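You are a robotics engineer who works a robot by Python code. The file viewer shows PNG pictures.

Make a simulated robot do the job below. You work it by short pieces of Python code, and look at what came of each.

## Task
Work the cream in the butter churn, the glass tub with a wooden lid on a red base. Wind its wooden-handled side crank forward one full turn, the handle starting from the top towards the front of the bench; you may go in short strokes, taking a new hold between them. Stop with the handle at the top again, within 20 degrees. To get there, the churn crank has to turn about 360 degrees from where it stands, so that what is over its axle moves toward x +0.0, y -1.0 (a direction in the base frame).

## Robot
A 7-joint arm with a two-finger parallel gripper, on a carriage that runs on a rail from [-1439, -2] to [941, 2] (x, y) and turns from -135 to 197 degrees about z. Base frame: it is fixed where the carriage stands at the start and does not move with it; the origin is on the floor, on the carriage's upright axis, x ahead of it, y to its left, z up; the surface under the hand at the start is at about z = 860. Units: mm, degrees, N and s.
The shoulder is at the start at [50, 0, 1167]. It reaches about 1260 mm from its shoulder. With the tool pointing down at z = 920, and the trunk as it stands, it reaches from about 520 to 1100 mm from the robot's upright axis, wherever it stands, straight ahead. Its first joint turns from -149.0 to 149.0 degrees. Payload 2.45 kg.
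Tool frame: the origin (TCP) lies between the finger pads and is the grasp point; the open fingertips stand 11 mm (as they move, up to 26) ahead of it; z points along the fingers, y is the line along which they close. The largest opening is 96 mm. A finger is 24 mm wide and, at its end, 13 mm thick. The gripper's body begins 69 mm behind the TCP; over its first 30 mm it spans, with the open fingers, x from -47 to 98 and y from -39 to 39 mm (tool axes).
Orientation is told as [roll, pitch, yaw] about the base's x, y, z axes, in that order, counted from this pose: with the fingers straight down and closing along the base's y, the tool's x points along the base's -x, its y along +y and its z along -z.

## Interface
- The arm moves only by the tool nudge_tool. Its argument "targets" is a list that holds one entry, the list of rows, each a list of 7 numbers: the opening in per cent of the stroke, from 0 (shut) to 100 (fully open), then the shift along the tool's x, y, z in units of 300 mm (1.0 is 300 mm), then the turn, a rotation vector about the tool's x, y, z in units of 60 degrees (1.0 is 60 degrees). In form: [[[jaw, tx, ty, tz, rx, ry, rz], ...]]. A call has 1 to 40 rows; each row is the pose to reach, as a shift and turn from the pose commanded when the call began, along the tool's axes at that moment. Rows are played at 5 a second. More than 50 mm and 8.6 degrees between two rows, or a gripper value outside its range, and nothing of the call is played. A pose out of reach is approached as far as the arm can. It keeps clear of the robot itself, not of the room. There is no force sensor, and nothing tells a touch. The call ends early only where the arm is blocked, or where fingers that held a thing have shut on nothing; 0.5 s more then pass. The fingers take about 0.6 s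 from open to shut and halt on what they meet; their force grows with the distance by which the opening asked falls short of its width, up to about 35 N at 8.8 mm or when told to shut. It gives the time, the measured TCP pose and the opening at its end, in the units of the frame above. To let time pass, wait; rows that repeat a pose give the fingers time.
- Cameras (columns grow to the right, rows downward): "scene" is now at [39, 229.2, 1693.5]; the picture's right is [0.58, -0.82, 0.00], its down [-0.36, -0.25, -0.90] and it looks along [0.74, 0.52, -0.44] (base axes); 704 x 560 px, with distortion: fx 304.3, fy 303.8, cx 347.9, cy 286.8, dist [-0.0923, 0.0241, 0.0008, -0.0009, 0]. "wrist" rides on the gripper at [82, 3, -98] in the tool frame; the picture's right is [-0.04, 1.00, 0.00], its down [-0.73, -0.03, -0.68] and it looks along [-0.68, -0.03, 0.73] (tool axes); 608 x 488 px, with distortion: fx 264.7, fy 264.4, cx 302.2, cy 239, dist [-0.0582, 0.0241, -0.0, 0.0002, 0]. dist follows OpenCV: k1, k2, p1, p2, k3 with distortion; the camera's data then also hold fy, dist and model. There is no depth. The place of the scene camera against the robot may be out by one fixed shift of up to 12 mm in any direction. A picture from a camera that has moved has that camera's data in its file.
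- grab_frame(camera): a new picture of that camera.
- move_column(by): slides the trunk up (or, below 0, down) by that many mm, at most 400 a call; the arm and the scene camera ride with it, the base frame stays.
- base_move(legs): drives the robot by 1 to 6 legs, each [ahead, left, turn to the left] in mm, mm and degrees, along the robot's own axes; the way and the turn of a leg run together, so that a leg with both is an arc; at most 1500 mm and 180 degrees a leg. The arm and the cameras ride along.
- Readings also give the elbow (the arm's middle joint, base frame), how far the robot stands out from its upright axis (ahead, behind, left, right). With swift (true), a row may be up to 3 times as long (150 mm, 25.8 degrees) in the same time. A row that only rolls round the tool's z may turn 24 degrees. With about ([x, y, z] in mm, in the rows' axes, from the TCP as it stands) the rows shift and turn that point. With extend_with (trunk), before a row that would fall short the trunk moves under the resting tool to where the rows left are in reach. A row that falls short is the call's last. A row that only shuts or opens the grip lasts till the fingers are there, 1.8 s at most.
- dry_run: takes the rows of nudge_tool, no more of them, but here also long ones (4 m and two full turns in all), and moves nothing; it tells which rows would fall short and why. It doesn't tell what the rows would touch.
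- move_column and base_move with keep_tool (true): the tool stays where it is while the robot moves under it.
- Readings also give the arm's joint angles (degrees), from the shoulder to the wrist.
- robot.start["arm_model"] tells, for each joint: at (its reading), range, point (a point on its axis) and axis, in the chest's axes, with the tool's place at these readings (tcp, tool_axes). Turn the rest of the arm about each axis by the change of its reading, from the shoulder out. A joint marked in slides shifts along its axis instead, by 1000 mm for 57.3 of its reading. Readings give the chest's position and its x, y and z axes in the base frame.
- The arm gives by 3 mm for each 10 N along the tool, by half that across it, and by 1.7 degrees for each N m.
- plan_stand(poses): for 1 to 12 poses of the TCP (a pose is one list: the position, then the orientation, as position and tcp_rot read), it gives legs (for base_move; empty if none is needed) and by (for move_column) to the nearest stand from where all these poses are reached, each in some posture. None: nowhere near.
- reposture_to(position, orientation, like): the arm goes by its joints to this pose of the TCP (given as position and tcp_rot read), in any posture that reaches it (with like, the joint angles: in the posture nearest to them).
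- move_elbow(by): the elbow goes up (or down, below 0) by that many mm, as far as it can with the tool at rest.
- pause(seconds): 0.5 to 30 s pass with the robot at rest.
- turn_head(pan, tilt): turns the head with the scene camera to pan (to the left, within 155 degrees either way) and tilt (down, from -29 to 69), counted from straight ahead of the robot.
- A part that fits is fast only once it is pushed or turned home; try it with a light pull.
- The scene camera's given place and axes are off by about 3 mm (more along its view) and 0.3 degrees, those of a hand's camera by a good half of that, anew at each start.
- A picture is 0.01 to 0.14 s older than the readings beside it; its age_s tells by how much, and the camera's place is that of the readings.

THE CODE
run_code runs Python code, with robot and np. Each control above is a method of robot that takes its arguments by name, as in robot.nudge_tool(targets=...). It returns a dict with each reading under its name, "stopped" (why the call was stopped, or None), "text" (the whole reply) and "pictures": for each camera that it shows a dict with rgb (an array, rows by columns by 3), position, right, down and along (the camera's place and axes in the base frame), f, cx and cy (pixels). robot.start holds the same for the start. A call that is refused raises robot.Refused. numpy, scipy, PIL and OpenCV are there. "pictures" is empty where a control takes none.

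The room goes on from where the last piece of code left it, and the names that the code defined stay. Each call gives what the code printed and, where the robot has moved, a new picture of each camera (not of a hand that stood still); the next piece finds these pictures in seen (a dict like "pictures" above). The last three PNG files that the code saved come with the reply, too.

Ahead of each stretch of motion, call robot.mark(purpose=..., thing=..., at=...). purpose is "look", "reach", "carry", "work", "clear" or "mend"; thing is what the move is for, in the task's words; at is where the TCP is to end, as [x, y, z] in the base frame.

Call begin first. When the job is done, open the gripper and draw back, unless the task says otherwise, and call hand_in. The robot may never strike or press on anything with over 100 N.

Request:
begin()

```text
The code runs in /workdir/runs/start0.
t: 0.0
position: [544.6, 402.4, 1248.9]
tcp_rot: [-0.1, 0.0, 0.0]
gripper_width: 96.1
joint angles: [-39.2, 115.0, 6.3, 7.6, 0.0, -115.0, 39.2]
elbow: [473.6, 343.6, 1424.7]
trunk travel left (down, up): [-672.0, 38.0]
robot x, y, heading: [1.0, -2.5, 0.3]
stands out: [1151.0, 1649.0, 472.0, 219.0]
chest position: [-0.3, -0.4, 1167.0]
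chest axes: [[1.0, 0.0, 0.0], [0.0, 1.0, 0.0], [0.0, 0.0, 1.0]]
head pan, tilt: [35.2, 25.9]
at 0 s; pictures: scene, wrist
```

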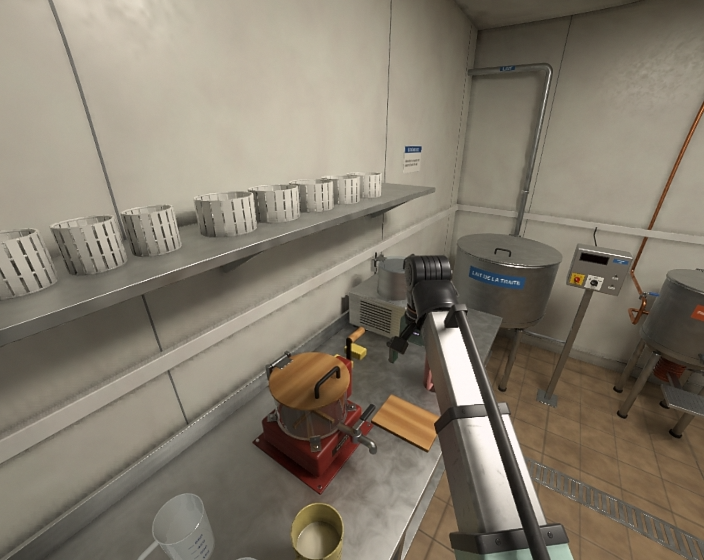

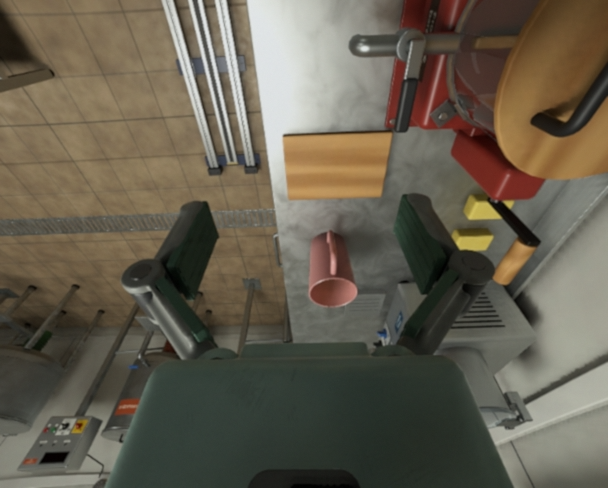

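```python
import cv2, json
from PIL import Image
s=robot.start
for k,v in s.items():
    if k!='pictures': print(k, v)
for c,p in s['pictures'].items():
    print(c,{k:(v if k!='rgb' else v.shape) for k,v in p.items()})
def crop(p,x0,y0,x1,y1,sc,name):
    im=Image.fromarray(p['rgb'][y0:y1,x0:x1]).resize(((x1-x0)*sc,(y1-y0)*sc),Image.BICUBIC); im.save(name)
crop(s['pictures']['scene'],230,300,430,500,5,'a.png')
crop(s['pictures']['wrist'],408,80,608,320,4,'b.png')
```

```text
stopped None
text t: 0.0
position: [544.6, 402.4, 1248.9]
tcp_rot: [-0.1, 0.0, 0.0]
gripper_width: 96.1
joint angles: [-39.2, 115.0, 6.3, 7.6, 0.0, -115.0, 39.2]
elbow: [473.6, 343.6, 1424.7]
trunk travel left (down, up): [-672.0, 38.0]
robot x, y, heading: [1.0, -2.5, 0.3]
stands out: [1151.0, 1649.0, 472.0, 219.0]
chest position: [-0.3, -0.4, 1167.0]
chest axes: [[1.0, 0.0, 0.0], [0.0, 1.0, 0.0], [0.0, 0.0, 1.0]]
head pan, tilt: [35.2, 25.9]
t 0.0
position [544.6, 402.4, 1248.9]
tcp_rot [-0.1, 0.0, 0.0]
gripper_width 96.1
joint angles [-39.2, 115.0, 6.3, 7.6, 0.0, -115.0, 39.2]
elbow [473.6, 343.6, 1424.7]
trunk travel left (down, up) [-672.0, 38.0]
robot x, y, heading [1.0, -2.5, 0.3]
stands out [1151.0, 1649.0, 472.0, 219.0]
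chest position [-0.3, -0.4, 1167.0]
chest axes [[1.0, 0.0, 0.0], [0.0, 1.0, 0.0], [0.0, 0.0, 1.0]]
head pan, tilt [35.2, 25.9]
arm_model {'at': [-39.15, 114.98, 6.3, 7.63, 0.0, -114.97, 39.15], 'range': [[-147.0, 147.0], [38.0, 138.0], [0.0, 17.0], [0.0, 17.0], [-164.0, 164.0], [-115.0, 115.0], [-172.0, 172.0]], 'point': [[50.0, 0.0, -130.0], [50.0, 0.0, 0.0], [366.3, 257.6, 190.0], [474.0, 345.2, 254.7], [474.0, 345.2, 254.7], [544.3, 402.4, 296.9], [544.3, 402.4, 231.9]], 'axis': [[0.0, 0.0, -1.0], [0.6314, -0.7755, 0.0], [0.7029, 0.5723, 0.4222], [0.7029, 0.5723, 0.4222], [0.7029, 0.5723, 0.4222], [0.6314, -0.7755, 0.0], [0.0001, 0.0, -1.0]], 'slides': [False, False, True, True, False, False, False], 'tcp': [544.3, 402.4, 80.3], 'tool_axes': [[-1.0, 0.0, -0.0001], [0.0, 1.0, 0.0], [0.0001, 0.0, -1.0]]}
scene {'position': array([  39. ,  229.2, 1693.5]), 'right': array([ 0.5759, -0.8175,  0.    ]), 'down': array([-0.357 , -0.2515, -0.8996]), 'along': array([ 0.7355,  0.5181, -0.4367]), 'f': 304.3, 'cx': 347.9, 'cy': 286.8, 'fy': 303.8, 'dist': array([-0.0923,  0.0241,  0.0008, -0.0009,  0.    ]), 'model': 'radial', 'age_s': 0.025, 'rgb': (560, 704, 3)}
wrist {'position': array([ 463.2,  405.1, 1345. ]), 'right': array([ 4.050e-02,  9.992e-01, -5.000e-04]), 'down': array([ 0.7342, -0.0293,  0.6782]), 'along': array([ 0.6777, -0.0278, -0.7348]), 'f': 264.7, 'cx': 302.2, 'cy': 239.0, 'fy': 264.4, 'dist': array([-0.0582,  0.0241, -0.    ,  0.0002,  0.    ]), 'model': 'radial', 'age_s': 0.032, 'rgb': (488, 608, 3)}
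at 0 s; pictures: a.png, b.png
```

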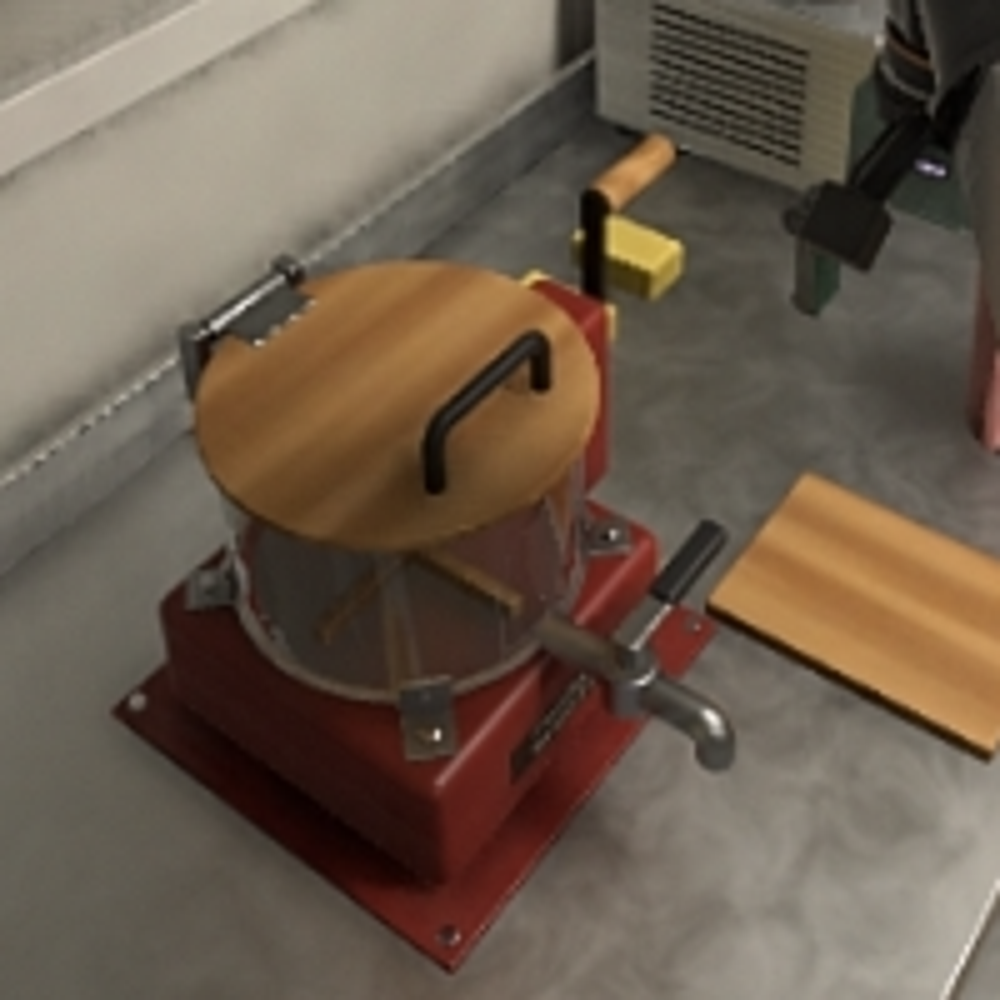

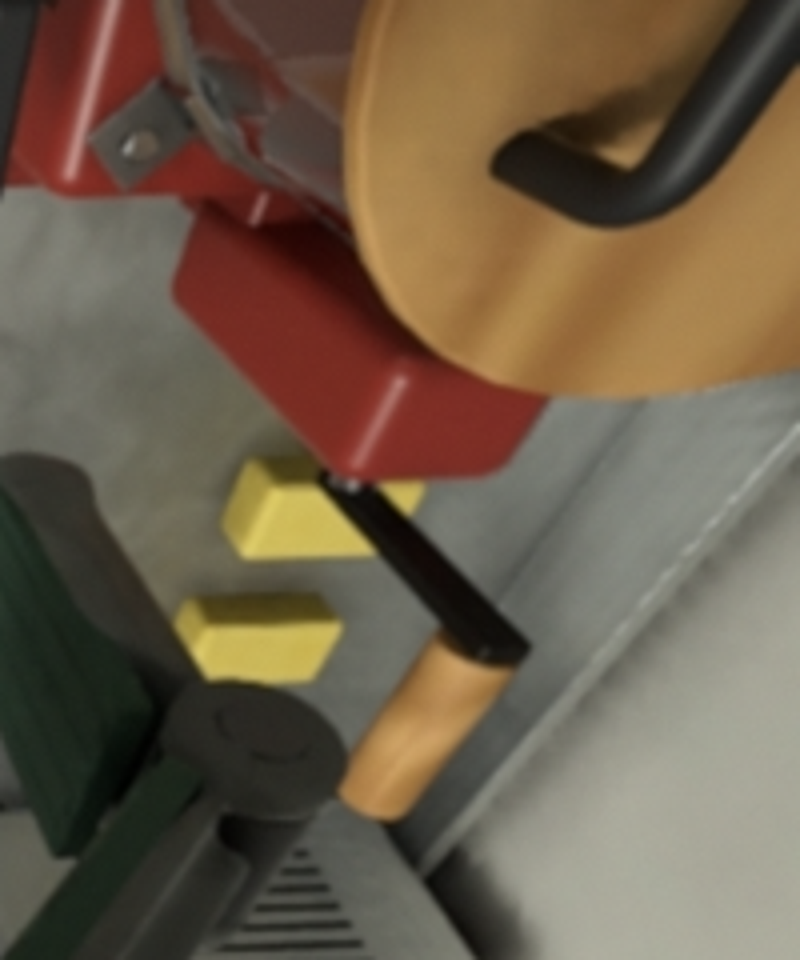

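```python
def K(p): return np.array([[p['f'],0,p['cx']],[0,p['fy'],p['cy']],[0,0,1.]])
def ray(p,u,v):
    xy=cv2.undistortPointsIter(np.array([[[u,v]]],float),K(p),np.array(p['dist'],float),None,None,(3,100,1e-9))[0,0]
    d=xy[0]*np.array(p['right'])+xy[1]*np.array(p['down'])+np.array(p['along'])
    return np.array(p['position'],float),d/np.linalg.norm(d)
def proj(p,X):
    X=np.atleast_2d(np.array(X,float))-p['position']
    C=np.stack([X@p['right'],X@p['down'],X@p['along']],1)
    uv,_=cv2.projectPoints(C,np.zeros(3),np.zeros(3),K(p),np.array(p['dist'],float))
    return uv[:,0]
def tri(obs):
    A=np.zeros((3,3));b=np.zeros(3);R=[]
    for p,u,v in obs:
        o,d=ray(p,u,v);M=np.eye(3)-np.outer(d,d);A+=M;b+=M@o;R.append((o,M))
    X=np.linalg.solve(A,b)
    return X.round(1),[round(float(np.linalg.norm(M@(X-o))),1) for o,M in R]
def onz(p,u,v,z):
    o,d=ray(p,u,v);return (o+d*(z-o[2])/d[2]).round(1)
def onax(p,u,v,i,val):
    o,d=ray(p,u,v);return (o+d*(val-o[i])/d[i]).round(1)
S0=s['pictures']['scene'];W0=s['pictures']['wrist']
sa=lambda x,y:(S0,230+(x+.5)/5-.5,300+(y+.5)/5-.5)
wb=lambda x,y:(W0,408+(x+.5)/4-.5,80+(y+.5)/4-.5)
print('handle root',tri([sa(603,196),wb(478,655)]))
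print('handle tip',tri([sa(663,150),wb(372,800)]))
print('arm top',tri([sa(595,195),wb(495,650)]))
print('gearbox top +x -y corner',tri([sa(607,308),wb(350,478)]))
print('lid handle foot +x',tri([sa(540,388),wb(512,158)]))
print('board corner',tri([sa(808,474),(W0,382,197)]))
print('board corner',tri([sa(708,603),(W0,392,132)]))
print('tap lever tip',tri([sa(712,526),(W0,402,130)]))
print('butter',tri([sa(655,268),wb(192,625)]))
crop(S0,330,230,530,430,5,'a.png')
crop(W0,330,240,608,488,4,'b.png')
```

```text
handle root (array([ 714.1,  696.2, 1100.3]), [4.1, 4.1])
handle tip (array([ 796.4,  702. , 1092.7]), [1.1, 1.1])
arm top (array([ 712.8,  701.7, 1099.5]), [4.1, 4.1])
gearbox top +x -y corner (array([ 675.8,  664.4, 1048.7]), [3.3, 3.3])
lid handle foot +x (array([ 553.7,  625. , 1092.7]), [3.8, 3.8])
board corner (array([778.1, 560. , 881. ]), [0.8, 0.8])
board corner (array([642.1, 558.5, 879.4]), [2.6, 2.6])
tap lever tip (array([ 586.6,  526.9, 1018. ]), [3.8, 3.8])
butter (array([928.3, 785.2, 856.1]), [9.2, 9.2])
at 0 s; pictures: a.png, b.png
```

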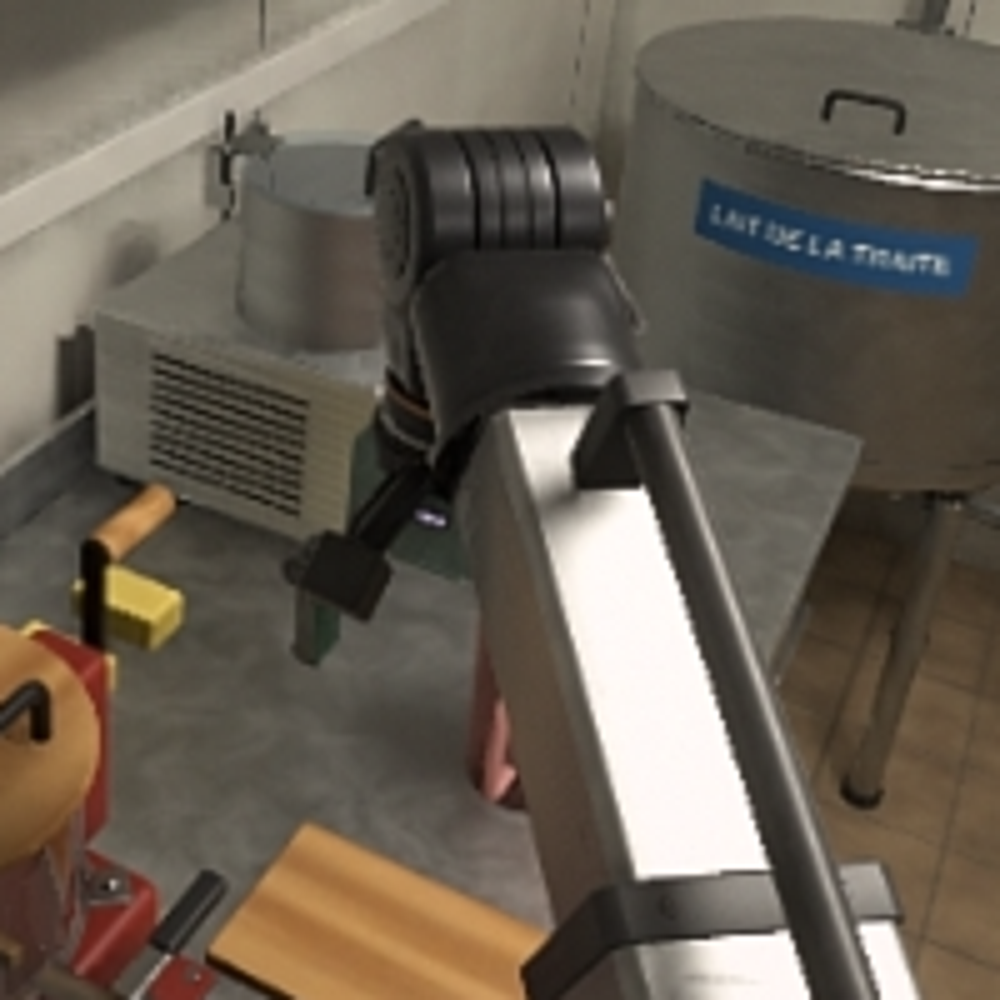

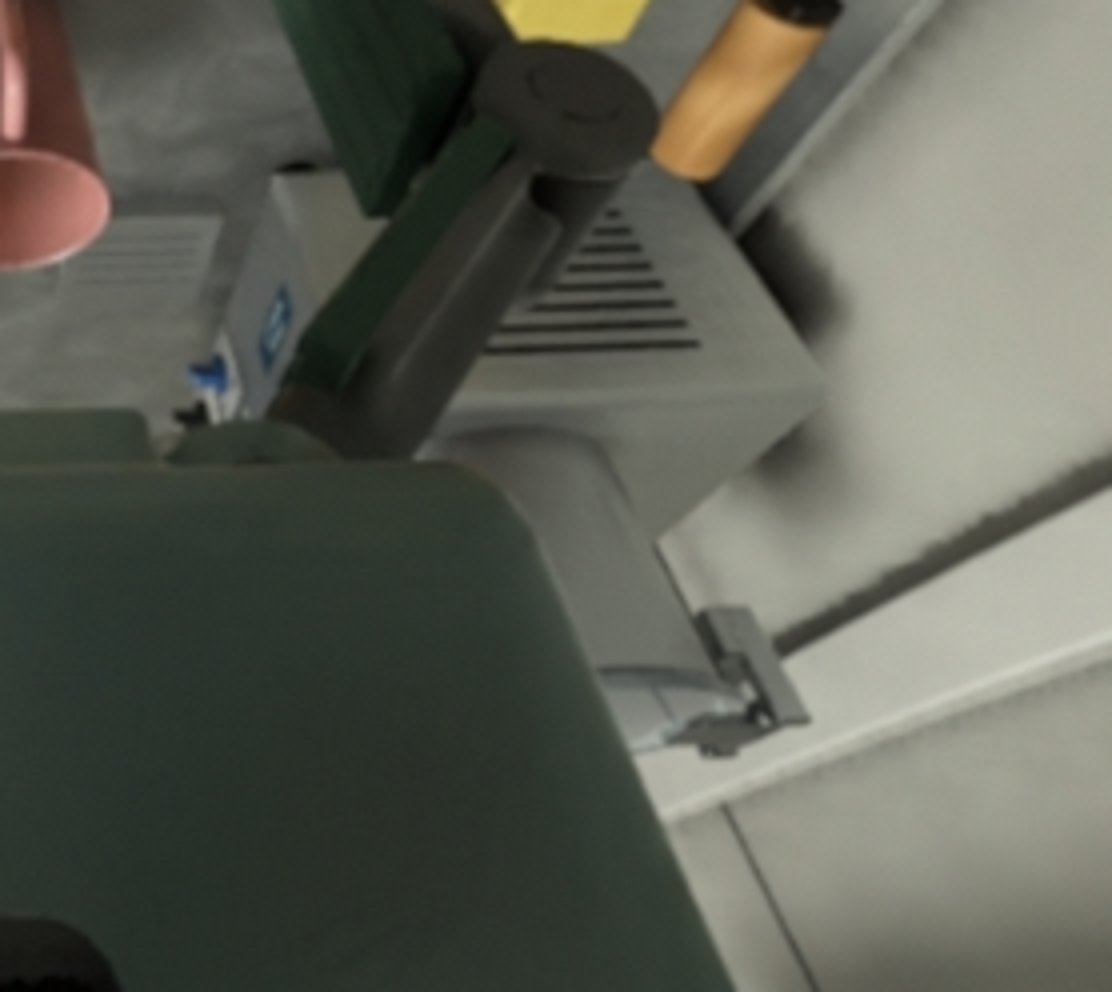

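```python
sc=lambda x,y:(S0,330+(x+.5)/5-.5,230+(y+.5)/5-.5)
wc=lambda x,y:(W0,330+(x+.5)/4-.5,240+(y+.5)/4-.5)
print('machine top back corner',tri([sc(92,305),wc(820,385)]))
print('pot clamp',tri([sc(228,125),wc(790,720)]))
print('jug base',onz(W0,329,243,862),onz(*sc(500,780),862))
jb=onz(W0,329,246,862)
print('jug top',onax(W0,333,291,0,jb[0]))
print('bench front',onz(W0,262,100,862),onz(W0,280,250,862),onz(S0,420,505,862))
print('bench back',onz(*sa(0,575),862),onz(*sa(590,112),862))
for yw in (900,930,960):
    b=onax(S0,383,184,1,yw);print('shelf back',b,'front',onz(S0,435,187,b[2]),onz(S0,0,330,b[2]),onz(S0,200,262,b[2]))
crop(S0,0,140,460,360,3,'a.png')
from scipy.spatial.transform import Rotation as Rot
poses=[[772,700-95*np.sin(a),1005+95*np.cos(a),0,0,180] for a in np.radians(np.arange(0,360,45))]+[[772,700,1170,0,0,180]]
print(robot.plan_stand(poses=poses))
```

```text
machine top back corner (array([1162.7, 1018.7, 1006.7]), [1.6, 1.6])
pot clamp (array([1264.1,  936.6, 1182.7]), [7.3, 7.3])
jug base [925.1 453.7 862. ] [916.8 469.2 862. ]
jug top [ 935.7  452.5 1001.7]
bench front [586.2 331.8 862. ] [945.1 327.9 862. ] [494.  322.1 862. ]
bench back [392.6 970.4 862. ] [1104.9  981.9  862. ]
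shelf back [1259.   900.  1524.2] front [1317.1  683.7 1524.2] [  28.2  670.1 1524.2] [ 263.6  671.7 1524.2]
shelf back [1313.5  930.  1516.7] front [1373.7  703.8 1516.7] [  27.8  689.7 1516.7] [ 273.5  691.3 1516.7]
shelf back [1368.1  960.  1509.1] front [1431.1  724.2 1509.1] [  27.3  709.5 1509.1] [ 283.6  711.2 1509.1]
{'stopped': None, 'text': 'legs: [[448.4, 0.8, 0.0]]\nby: 0.0', 'legs': [[448.4, 0.8, 0.0]], 'by': 0.0, 'pictures': {}}
at 0 s; pictures: scene, wrist, a.png
```

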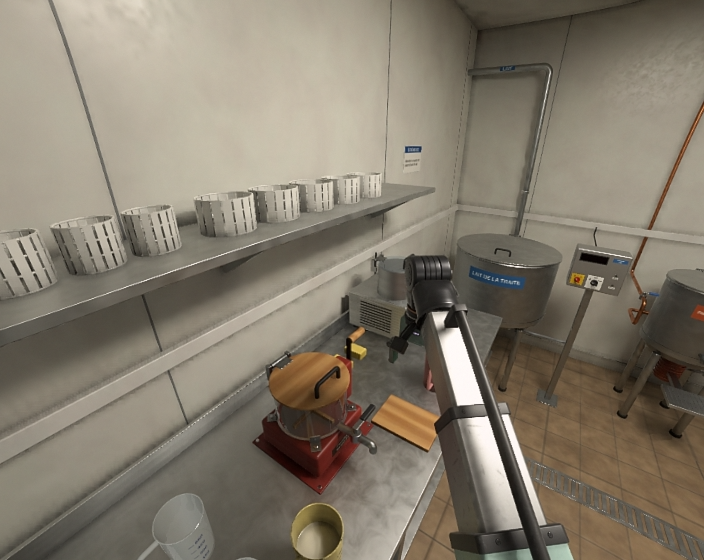

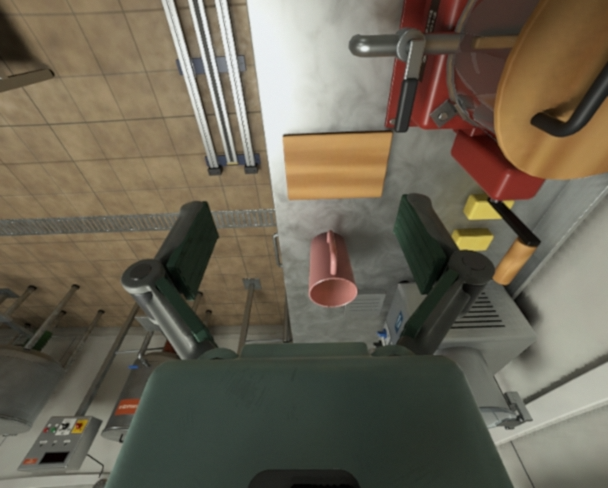

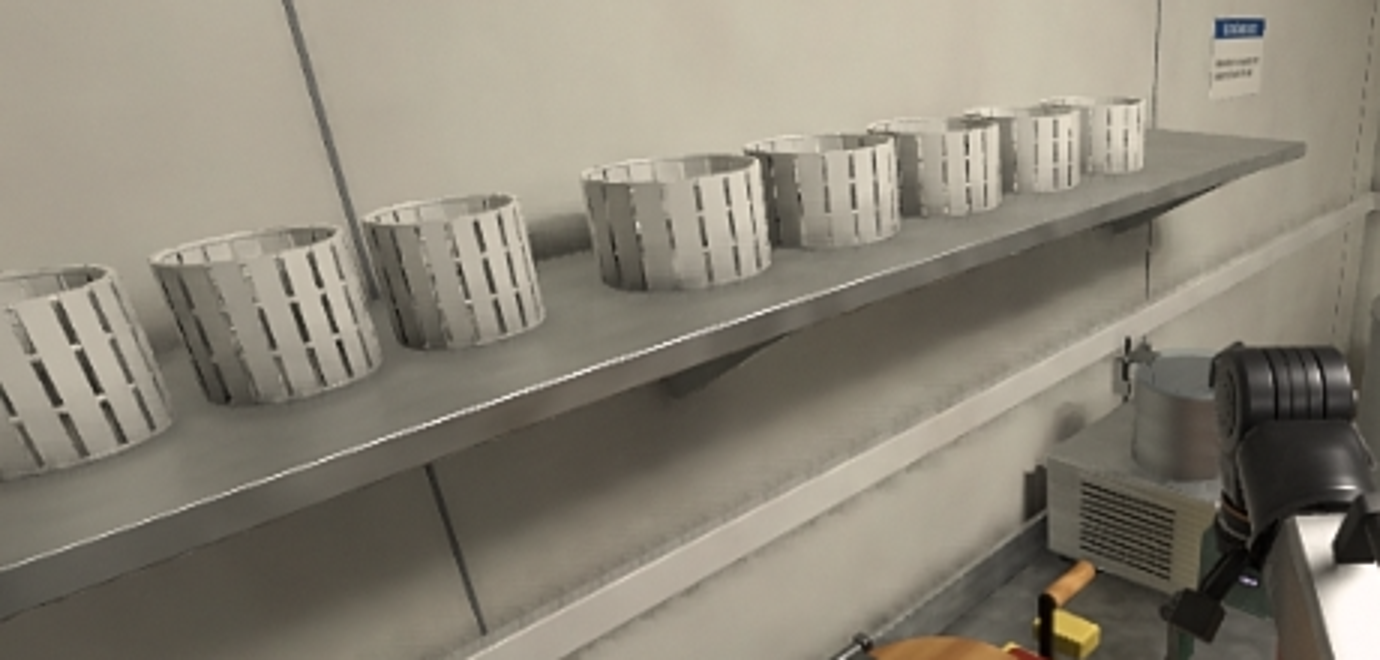

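```python
print('hub guess',onax(*wb(340,484),0,705),onax(*wb(340,484),1,700))
robot.mark(purpose='reach',thing='churn crank handle',at=[945,402,1249])
r=robot.base_move(legs=[[400,0,0]])
print(r['text'])
S1=robot.grab_frame(camera='scene')['pictures']['scene']
print({k:v for k,v in S1.items() if k!='rgb'})
uv=proj(S1,[714,700,1050])[0].astype(int);print(uv)
crop(S1,uv[0]-60,uv[1]-60,uv[0]+60,uv[1]+60,8,'a.png')
```

```text
hub guess [ 705.   693.5 1007.1] [710.4 700.  999.5]
t: 2.7
position: [942.3, 403.9, 1247.3]
tcp_rot: [-0.1, 0.0, 0.1]
gripper_width: 96.1
joint angles: [-39.2, 115.0, 6.3, 7.6, 0.0, -115.0, 39.2]
elbow: [871.0, 349.1, 1421.7]
trunk travel left (down, up): [-672.0, 38.0]
robot x, y, heading: [400.8, 3.3, 0.3]
stands out: [752.0, 2049.0, 472.0, 218.0]
chest position: [399.1, -0.9, 1167.4]
chest axes: [[1.0, 0.0016, -0.0001], [-0.0016, 1.0, 0.0001], [0.0001, -0.0001, 1.0]]
head pan, tilt: [35.2, 25.9]
{'position': array([ 438.1,  229.6, 1693.5]), 'right': array([ 5.771e-01, -8.167e-01, -1.000e-04]), 'down': array([-0.3567, -0.2519, -0.8996]), 'along': array([ 0.7346,  0.5192, -0.4367]), 'f': 304.3, 'cx': 347.9, 'cy': 286.8, 'fy': 303.8, 'dist': array([-0.0923,  0.0241,  0.0008, -0.0009,  0.    ]), 'model': 'radial', 'age_s': 0.026}
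[256 433]
at 3 s; pictures: scene, wrist, a.png
```

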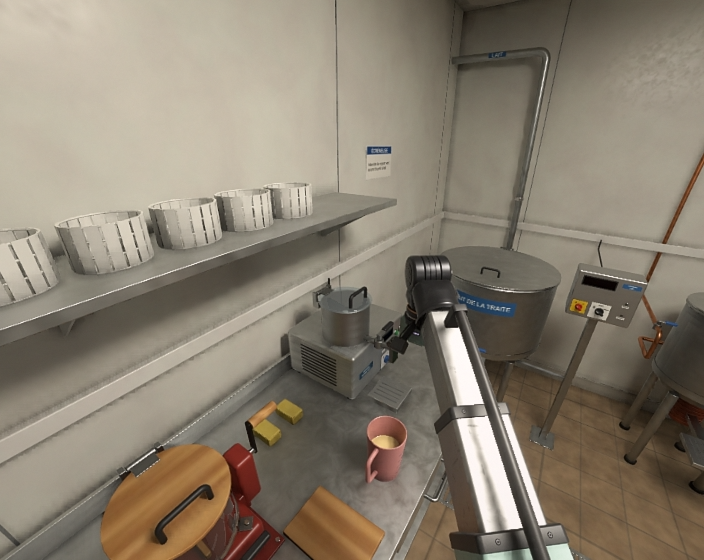

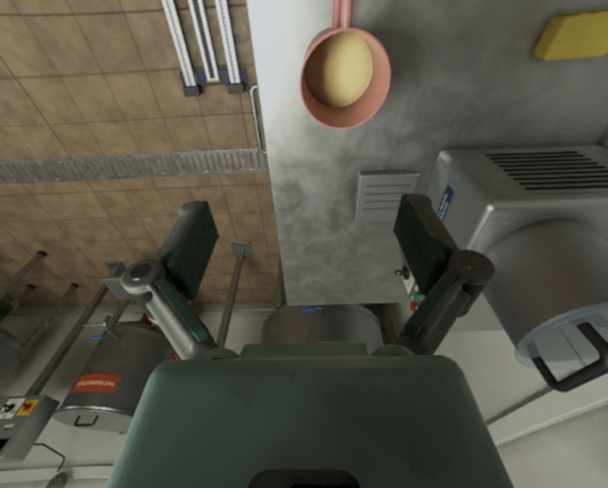

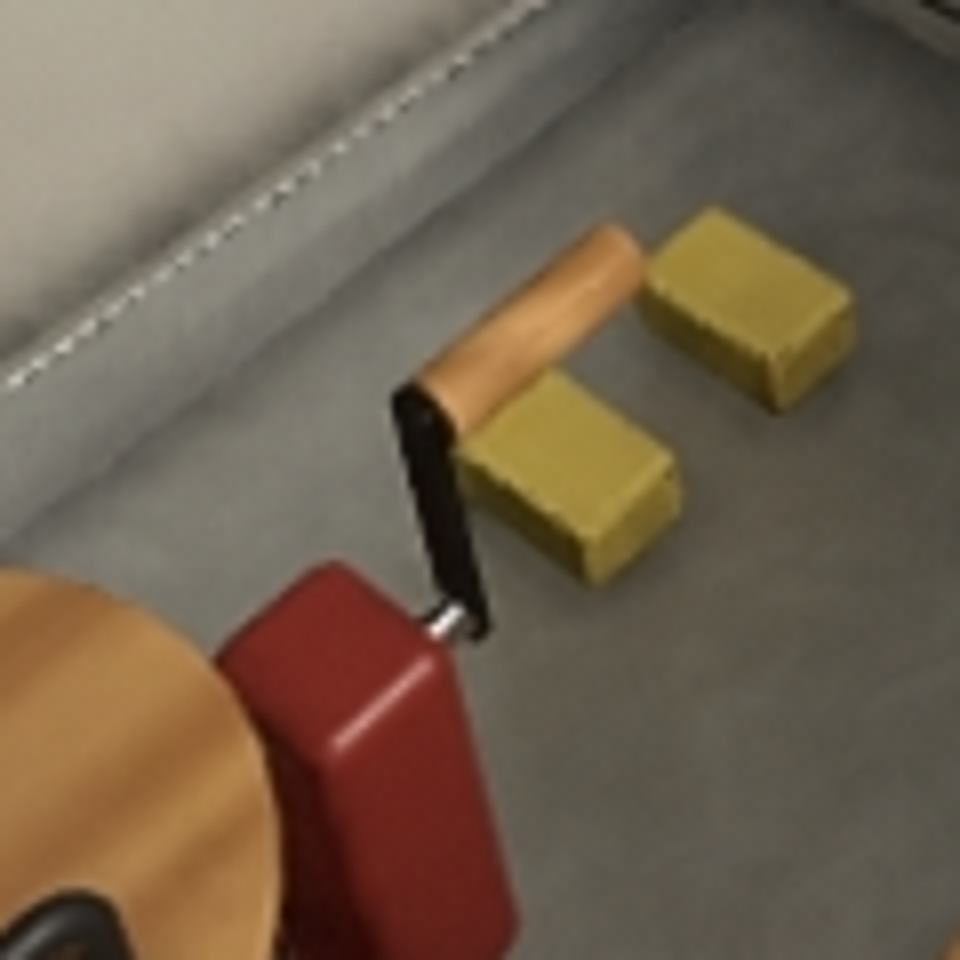

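```python
W1=seen['wrist']
s1=lambda x,y:(S1,196+(x+.5)/8-.5,373+(y+.5)/8-.5)
print('root SS',tri([sa(603,196),s1(436,408)]),'SW',tri([wb(478,655),s1(436,408)]))
print('tip SS',tri([sa(663,150),s1(622,256)]),'SW',tri([wb(372,800),s1(622,256)]))
print('hub SW',tri([wb(345,485),s1(460,615)]),onax(*s1(460,615),1,700))
print('gear corner',tri([sa(607,308),s1(443,648)]),tri([wb(350,478),s1(443,648)]))
print('butter1',onz(*s1(597,588),862),onz(*s1(683,505),862),onz(*s1(470,490),862), tri([s1(587,545),wb(262,484)]))
print('butter2',onz(*s1(782,411),862),tri([s1(775,362),sa(655,268)]))
print('jug top',tri([(S1,386.5,432),(W1,346,78),(W0,333,291)]))
print('jug rim',onz(W1,391,78,1000),onz(W1,301,78,1000))
print('shelf corner',tri([(S1,397,199),(S0,435,187)]))
print('board corner',tri([(S1,321,486.5),sa(808,474)]))
print('machine',onz(S1,351,400,870),onz(S1,291,369,870))
```

```text
root SS (array([ 691.7,  679.4, 1124.5]), [0.8, 0.8]) SW (array([ 700.3,  687.3, 1107.9]), [4.0, 4.0])
tip SS (array([ 764.3,  681.5, 1119.6]), [0.1, 0.1]) SW (array([ 769.3,  683.1, 1112.2]), [3.8, 3.8])
hub SW (array([ 689.7,  682.4, 1028.5]), [4.3, 4.3]) [ 695.6  700.  1009.8]
gear corner (array([ 665.8,  658.9, 1062.5]), [0.3, 0.3]) (array([ 671.5,  663.8, 1049.8]), [3.8, 3.8])
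butter1 [790.4 768.7 862. ] [836.3 769.4 862. ] [790.6 842.7 862. ] (array([792.4, 764.2, 883.4]), [6.7, 6.7])
butter2 [892.3 769.5 862. ] (array([883.3, 759.8, 907.3]), [0.7, 0.7])
jug top (array([ 929. ,  453.1, 1010.1]), [4.4, 1.4, 3.2])
jug rim [ 931.1  505.8 1000. ] [ 927.9  402.  1000. ]
shelf corner (array([1464.9,  735.8, 1503.4]), [1.3, 1.3])
board corner (array([778. , 558.8, 880. ]), [2.2, 2.2])
machine [1081.4  670.8  870. ] [1075.9  959.2  870. ]
at 3 s; pictures: none, as the robot has not moved
```

```python
from scipy.spatial.transform import Slerp
R0=np.diag([-1.,1,-1])
def Rof(rpy): return Rot.from_euler('xyz',rpy,degrees=True).as_matrix()@R0
def grip(tilt,phi): return Rot.from_euler('x',phi,degrees=True).as_matrix()@Rot.from_euler('y',tilt,degrees=True).as_matrix()@R0
def rows_for(p0,Rc,way):
    out=[]
    for jaw,p,R in way:
        out.append([float(jaw)]+list(map(float,Rc.T@(np.array(p)-p0)/300))+list(map(float,Rot.from_matrix(Rc.T@R).as_rotvec(degrees=True)/60)))
    return out
def j6(p,R,sh=np.array([449,0,1167.])):
    w=p-217*R[:,2];a=w-sh;L=np.linalg.norm(a);return round(np.degrees(np.arccos(a@R[:,2]/L)),1),round(L),w.round()
pc=np.array(r['position']);Rc=Rof(r['tcp_rot'])
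Rg=grip(45,20);G=np.array([742,685,1112.]);pre=G-85*Rg[:,2]
sl=Slerp([0,1],Rot.from_matrix([Rc,Rg]))
n=12;way=[]
for i in range(1,n+1):
    u=i/n;u=.5*u+.5*(3*u*u-2*u**3)
    way.append((100-30*u,pc+(pre-pc)*u,sl(u).as_matrix()));print(way[-1][1].round(),j6(*way[-1][1:]))
circ=[(20,G+np.array([0,-88*np.sin(a),88*(np.cos(a)-1)]),Rg) for a in np.radians(np.arange(0,361,30))]
for c in circ: print(c[1].round(),j6(*c[1:]))
print(robot.dry_run(targets=[rows_for(pc,Rc,way+circ)])['text'])
```

```text
[ 935.  417. 1243.] (np.float64(115.6), 709, array([ 944.,  414., 1460.]))
[ 925.  435. 1238.] (np.float64(116.2), 715, array([ 946.,  427., 1454.]))
[ 914.  457. 1231.] (np.float64(116.7), 723, array([ 948.,  443., 1445.]))
[ 901.  481. 1224.] (np.float64(117.0), 732, array([ 951.,  461., 1434.]))
[ 887.  507. 1216.] (np.float64(117.0), 742, array([ 953.,  481., 1421.]))
[ 872.  534. 1208.] (np.float64(116.7), 752, array([ 955.,  502., 1406.]))
[ 858.  561. 1200.] (np.float64(116.2), 763, array([ 957.,  524., 1389.]))
[ 844.  587. 1192.] (np.float64(115.4), 773, array([ 958.,  545., 1372.]))
[ 831.  612. 1184.] (np.float64(114.5), 784, array([ 958.,  566., 1354.]))
[ 819.  633. 1178.] (np.float64(113.7), 793, array([ 957.,  584., 1338.]))
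[ 809.  651. 1173.] (np.float64(112.9), 801, array([ 956.,  600., 1324.]))
[ 802.  664. 1168.] (np.float64(112.3), 808, array([ 956.,  612., 1313.]))
[ 742.  685. 1112.] (np.float64(106.5), 779, array([ 895.,  633., 1256.]))
[ 742.  641. 1100.] (np.float64(107.6), 743, array([ 895.,  589., 1244.]))
[ 742.  609. 1068.] (np.float64(107.2), 715, array([ 895.,  556., 1212.]))
[ 742.  597. 1024.] (np.float64(105.2), 704, array([ 895.,  545., 1168.]))
[742. 609. 980.] (np.float64(102.3), 715, array([ 895.,  556., 1124.]))
[742. 641. 948.] (np.float64(99.6), 742, array([ 895.,  589., 1092.]))
[742. 685. 936.] (np.float64(97.7), 779, array([ 895.,  633., 1080.]))
[742. 729. 948.] (np.float64(97.2), 814, array([ 895.,  677., 1092.]))
[742. 761. 980.] (np.float64(97.9), 839, array([ 895.,  709., 1124.]))
[ 742.  773. 1024.] (np.float64(99.7), 848, array([ 895.,  721., 1168.]))
[ 742.  761. 1068.] (np.float64(102.0), 839, array([ 895.,  709., 1212.]))
[ 742.  729. 1100.] (np.float64(104.5), 814, array([ 895.,  677., 1244.]))
[ 742.  685. 1112.] (np.float64(106.5), 779, array([ 895.,  633., 1256.]))
would fall short: row 3, 4, 5, 6 (row 3: joint 6 at its end (1 is at the shoulder); short by 24.0 mm and 5.0 degrees; another posture of the arm reaches the last pose; with extend_with the robot looks for a place from which the rows are in reach)
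at 3 s; pictures: scene, wrist
```

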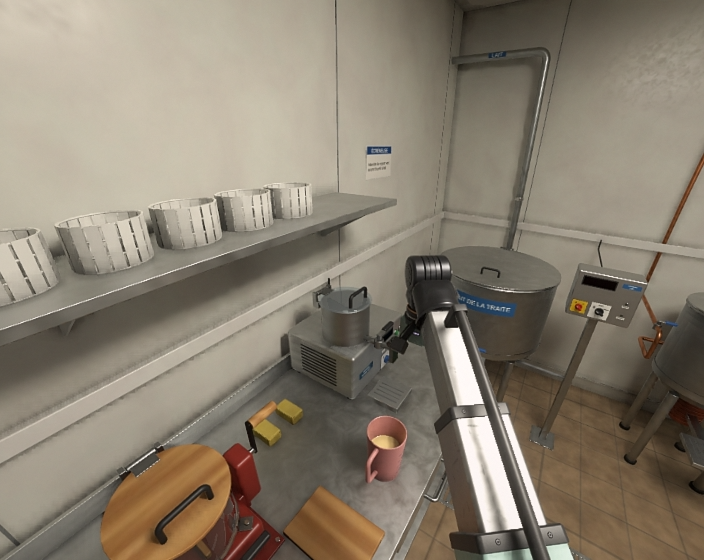

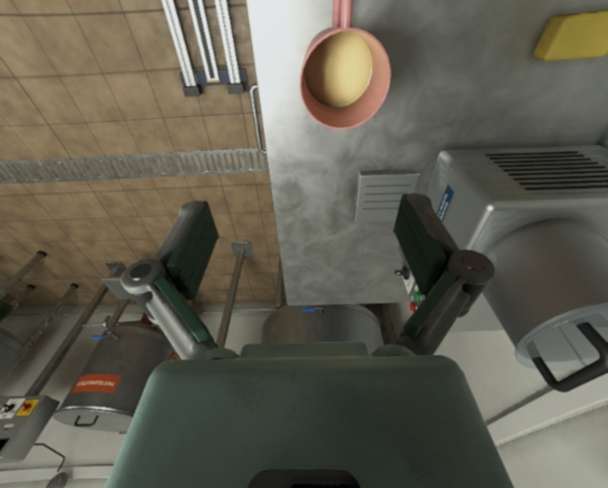

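```python
n=13;way=[]
for i in range(1,n+1):
    u=i/n;u=.4*u+.6*(3*u*u-2*u**3)
    way.append((100-30*u,pc+(pre-pc)*u,grip(45*u**1.45,20*u)));print(j6(*way[-1][1:])[0],end=' ')
d=robot.dry_run(targets=[rows_for(pc,Rc,way+circ)])['text'];print(d)
if 'would fall short' not in d:
    robot.mark(purpose='reach',thing='churn crank handle',at=pre.tolist())
    r=robot.nudge_tool(targets=[rows_for(pc,Rc,way)]);print(r['text'])
    pc,Rc=pre.copy(),Rg.copy()
    W2=robot.grab_frame(camera='wrist')['pictures']['wrist']
    crop(W2,200,60,420,300,4,'a.png')
```

```text
114.5 114.1 113.7 113.5 113.2 113.0 112.8 112.5 112.4 112.2 112.2 112.3 112.3 every row is in reach
t: 6.0
position: [803.5, 664.6, 1169.1]
tcp_rot: [27.4, 41.6, 18.9]
gripper_width: 66.7
joint angles: [-50.2, 100.4, 9.3, 10.6, 49.1, -112.4, 56.7]
elbow: [895.0, 535.3, 1295.0]
joints allow a turn about the tool's z of: [110.0, -220.0]
trunk travel left (down, up): [-672.0, 38.0]
robot x, y, heading: [401.3, 3.3, 0.3]
stands out: [751.0, 2049.0, 714.0, 218.0]
chest position: [399.5, -0.8, 1167.4]
chest axes: [[1.0, 0.0016, 0.0], [-0.0016, 1.0, 0.0], [0.0, 0.0, 1.0]]
head pan, tilt: [35.2, 25.9]
at 6 s; pictures: scene, wrist, a.png
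```

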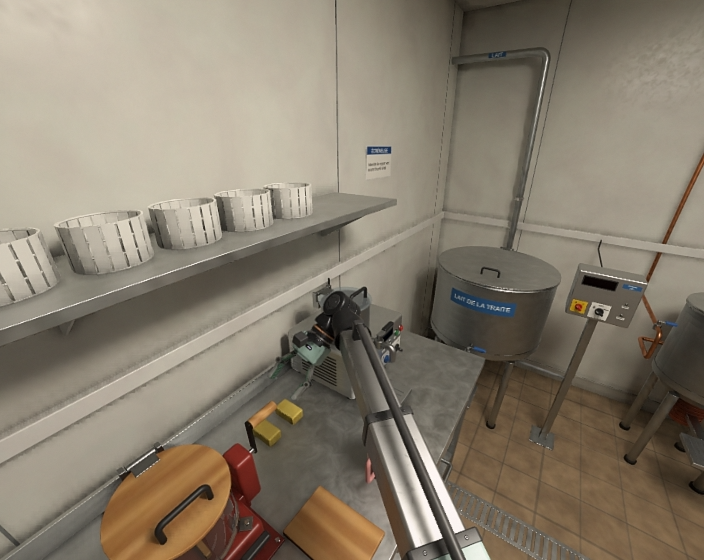

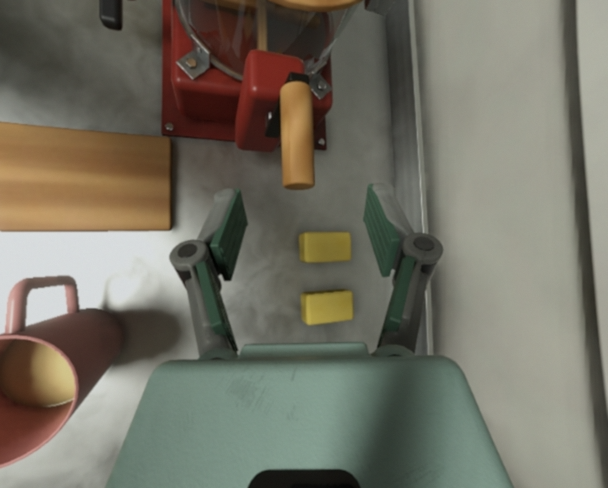

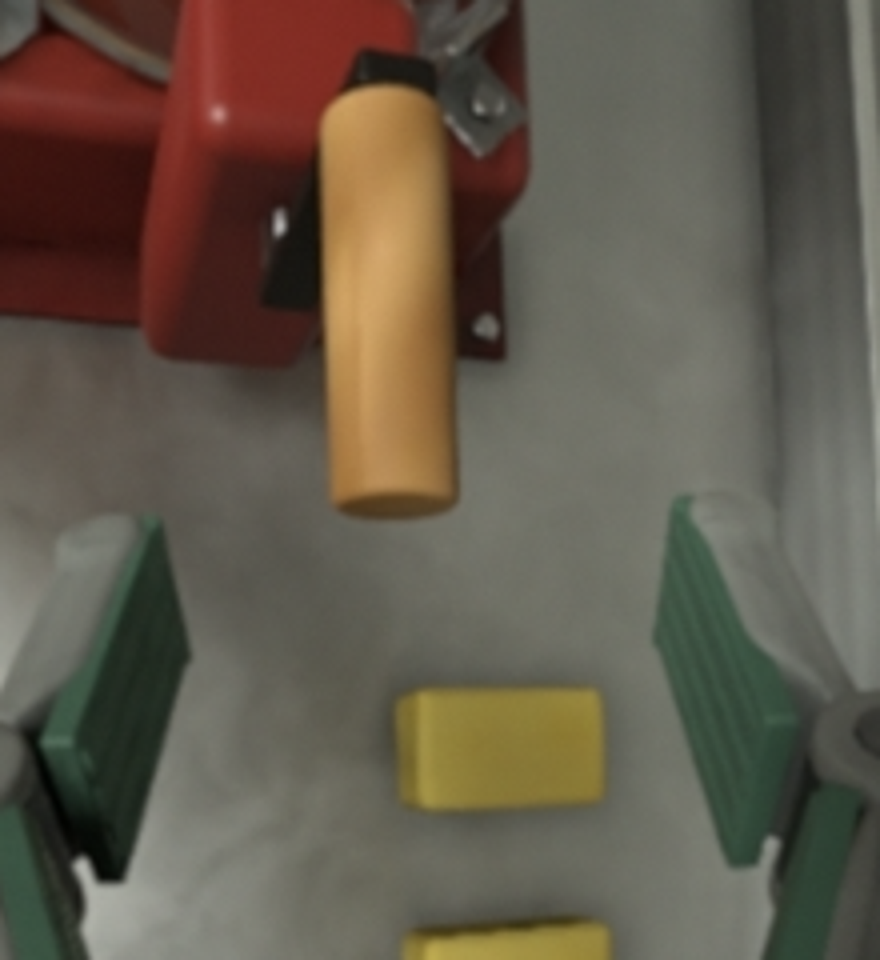

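```python
from scipy.optimize import least_squares
w2=lambda x,y:(W2,200+(x+.5)/4-.5,60+(y+.5)/4-.5)
print(W2['position'])
feats={
 'tip':[w2(395,505),s1(622,256),sa(663,150),wb(372,800)],
 'root':[w2(382,118),s1(436,408),sa(603,196)],
 'gear':[w2(212,130),s1(443,648),sa(607,308),wb(350,478)],
 'board1':[(W2,171,230),(S1,321,486.5),sa(808,474),(W0,382,197)],
 'board2':[(W2,170.5,138),sa(708,603),(W0,392,132)],
 'bolt':[(W2,191,63),wb(138,146),sa(612,535)],
 'platebolt':[(W2,169,127),sa(693,627)],
 'but1':[w2(417,690),s1(587,545),wb(275,484)],
 'but2':[w2(425,932),s1(775,362),sa(655,268),wb(207,625)],
}
def shifted(o,dx):
    p,u,v=o
    if p['f']>300: p=dict(p);p['position']=p['position']+dx
    return p,u,v
def res(dx):
    out=[]
    for k,ob in feats.items():
        ob=[shifted(o,dx) for o in ob]
        A=np.zeros((3,3));b=np.zeros(3);L=[]
        X0=tri(ob)[0]
        for o in ob:
            c,d=ray(*o);M=np.eye(3)-np.outer(d,d);w=1/np.linalg.norm(X0-c)**2;A+=w*M;b+=w*M@c
        X=np.linalg.solve(A,b);P[k]=X
        for p,u,v in ob: out+=list(proj(p,X)[0]-[u,v])
    return np.array(out)
P={}
f=least_squares(res,np.zeros(3),diff_step=None,x_scale=5,loss='soft_l1');print(f.x,np.abs(f.fun).max(),f.fun.std())
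DX=f.x;res(DX)
for k,v in P.items():print(k,v.round(1))
print('hub',tri([shifted(s1(460,615),DX),wb(345,485)]),onax(*shifted(s1(460,615),DX),1,P['root'][1]))
def gam(p,g=.5):
    q=dict(p);q['rgb']=(255*(p['rgb']/255.)**g).astype(np.uint8);return q
crop(gam(W2),240,60,340,160,9,'a.png')
crop(gam(W0),470,180,560,270,10,'b.png')
crop(gam(S1),230,395,290,465,14,'c.png')
```

```text
[ 815.8  622.6 1289.3]
[  5.08961193   0.15445569 -10.99011004] 1.610133205270813 0.5823262276543789
tip [ 769.9  680.6 1110.5]
root [ 697.9  680.  1111.9]
gear [ 669.3  657.2 1053.8]
board1 [782.4 561.5 871.5]
board2 [645.2 560.5 870.2]
bolt [588.4 596.2 964. ]
platebolt [626.5 559.1 867.2]
but1 [787.9 759.1 890.1]
but2 [883.4 756.6 897. ]
hub (array([ 689.5,  678. , 1029.3]), [1.1, 1.1]) [ 689.6  680.  1028.1]
at 6 s; pictures: a.png, b.png, c.png
```

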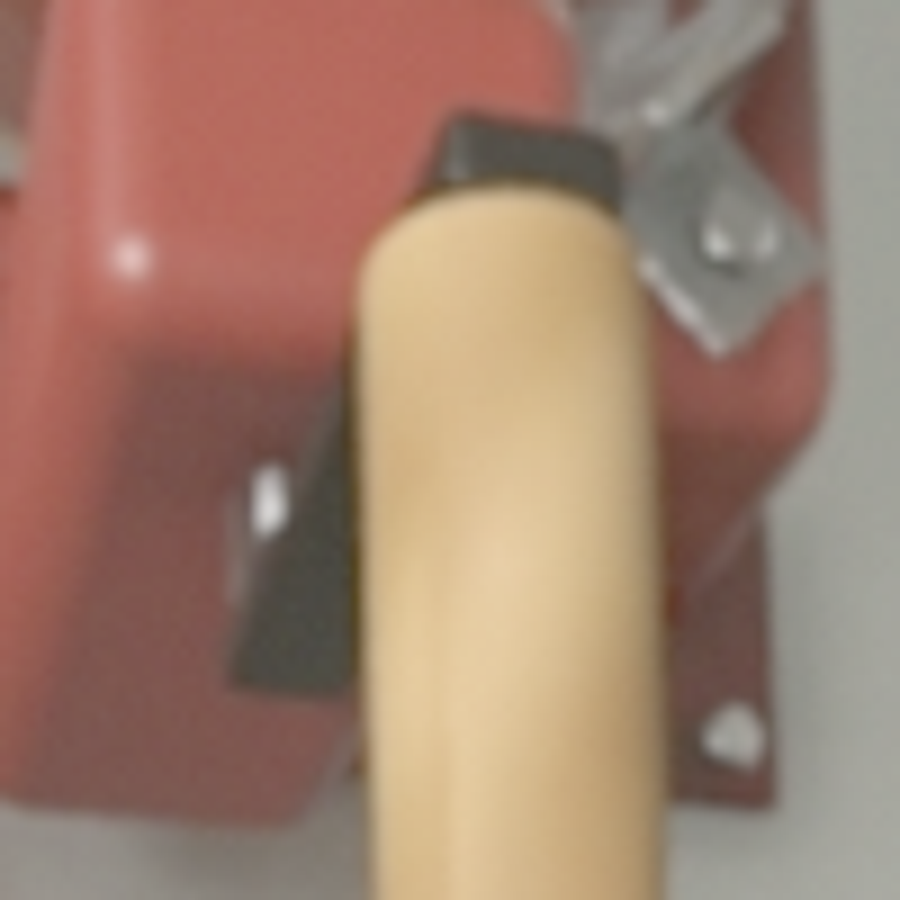

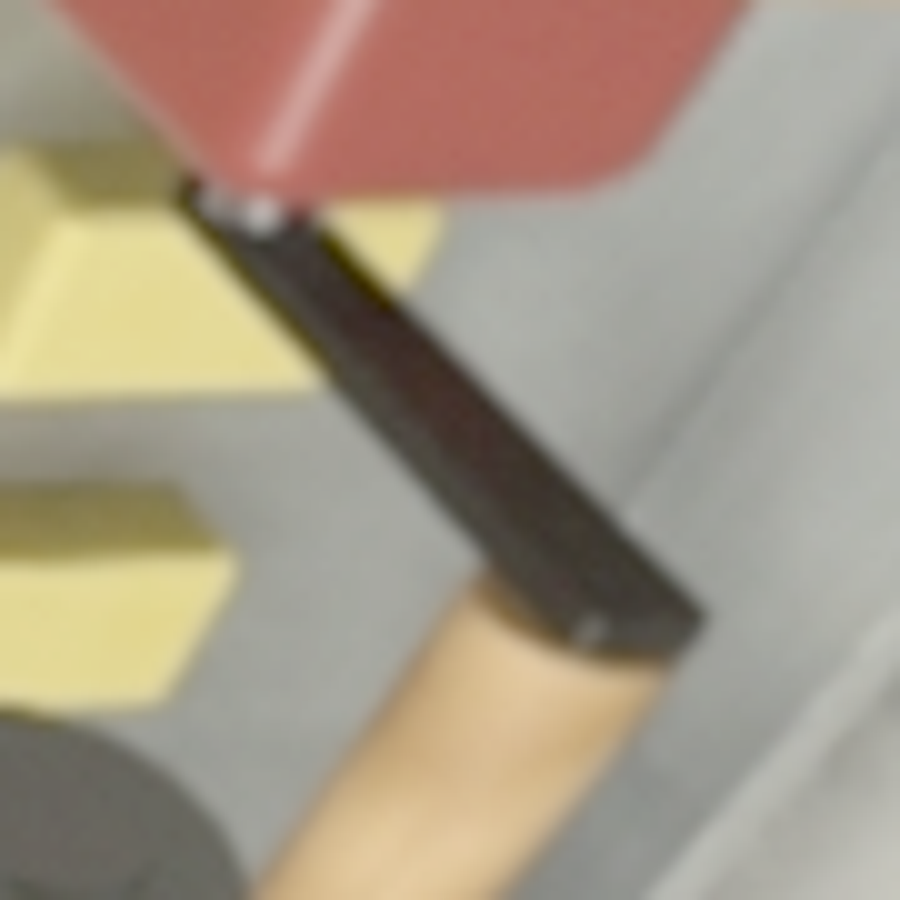

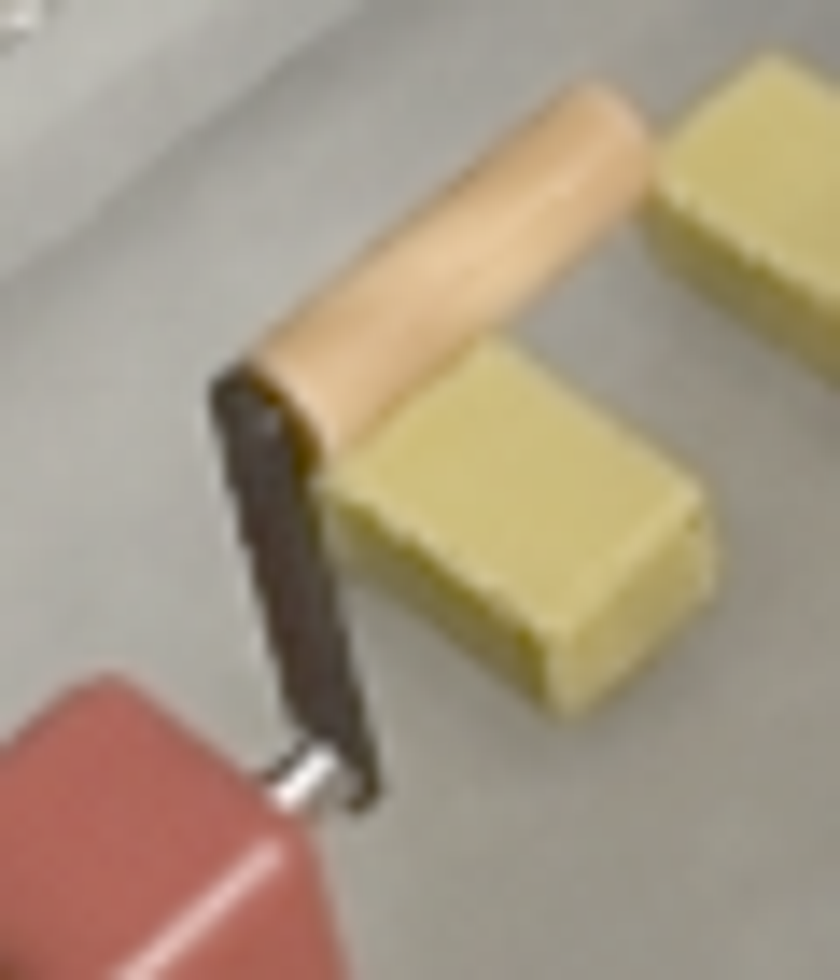

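```python
def sh(p): return shifted((p,0,0),DX)[0]
cA=lambda x,y:(W2,240+(x+.5)/9-.5,60+(y+.5)/9-.5)
cB=lambda x,y:(W0,470+(x+.5)/10-.5,180+(y+.5)/10-.5)
cC=lambda x,y:(sh(S1),230+(x+.5)/14-.5,395+(y+.5)/14-.5)
print('arm bottom -y,+x corner',tri([cA(228,685),cC(380,795)]),onax(*cA(228,685),1,672),onax(*cA(228,685),0,698))
print('arm bottom -y,-x corner',tri([cB(185,178),cC(360,812)]),onax(*cC(360,812),1,672),onax(*cB(185,178),1,672))
print('arm top +y,-x',tri([cA(605,135),cB(707,615),cC(210,385)]))
print('arm top -y,-x',tri([cA(452,112),cB(595,618),cC(262,428)]))
print('shaft end',tri([cB(245,205),cC(330,772)]),onax(*cC(330,772),1,680),onax(*cB(245,205),1,680))
def model(yc,zc,R,th,x0=690,x1=698,x2=770,hw=8,rh=11.5):
    M=Rot.from_euler('x',th,degrees=True).as_matrix();L=[]
    T=lambda a:(np.array(a,float)@M.T)+[0,yc,zc]
    for x in (x0,x1): L.append(T([[x,-hw,-hw],[x,hw,-hw],[x,hw,R+hw],[x,-hw,R+hw],[x,-hw,-hw]]))
    a=np.linspace(0,2*np.pi,25)
    for x in (x1,x2): L.append(T(np.c_[a*0+x,rh*np.cos(a),R+rh*np.sin(a)]))
    for x in (670,x0): L.append(T(np.c_[a*0+x,6*np.cos(a),6*np.sin(a)]))
    return L
def overlay(p,L,box,sc,g=.6):
    x0,y0,x1,y1=box
    im=cv2.resize(gam(p,g)['rgb'][y0:y1,x0:x1],None,fx=sc,fy=sc,interpolation=cv2.INTER_CUBIC).copy()
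    for l in L:
        uv=(proj(sh(p),l)-[x0,y0]+.5)*sc-.5
        cv2.polylines(im,[uv.round().astype(np.int32)],False,(0,255,255),1,cv2.LINE_AA)
    return Image.fromarray(im)
L=model(680,1028,83,0)
overlay(W2,L,(230,60,370,200),7).save('a.png');overlay(W0,L,(460,180,570,290),9).save('b.png');overlay(S1,L,(230,395,290,465),14).save('c.png')
```

```text
arm bottom -y,+x corner (array([ 694.5,  674.6, 1020.2]), [0.1, 0.1]) [ 700.6  672.  1033.7] [ 698.   673.1 1028.1]
arm bottom -y,-x corner (array([ 691.7,  676.1, 1016.9]), [0.7, 0.7]) [ 688.8  672.  1024.2] [ 688.9  672.  1021. ]
arm top +y,-x (array([ 689.2,  687.4, 1117.5]), [0.3, 1.2, 1.2])
arm top -y,-x (array([ 689.4,  674.5, 1116.9]), [0.4, 1.3, 1.0])
shaft end (array([ 690.2,  679.8, 1026.3]), [0.8, 0.8]) [ 689.6  680.  1027.3] [ 691.3  680.  1024.9]
at 6 s; pictures: a.png, b.png, c.png
```

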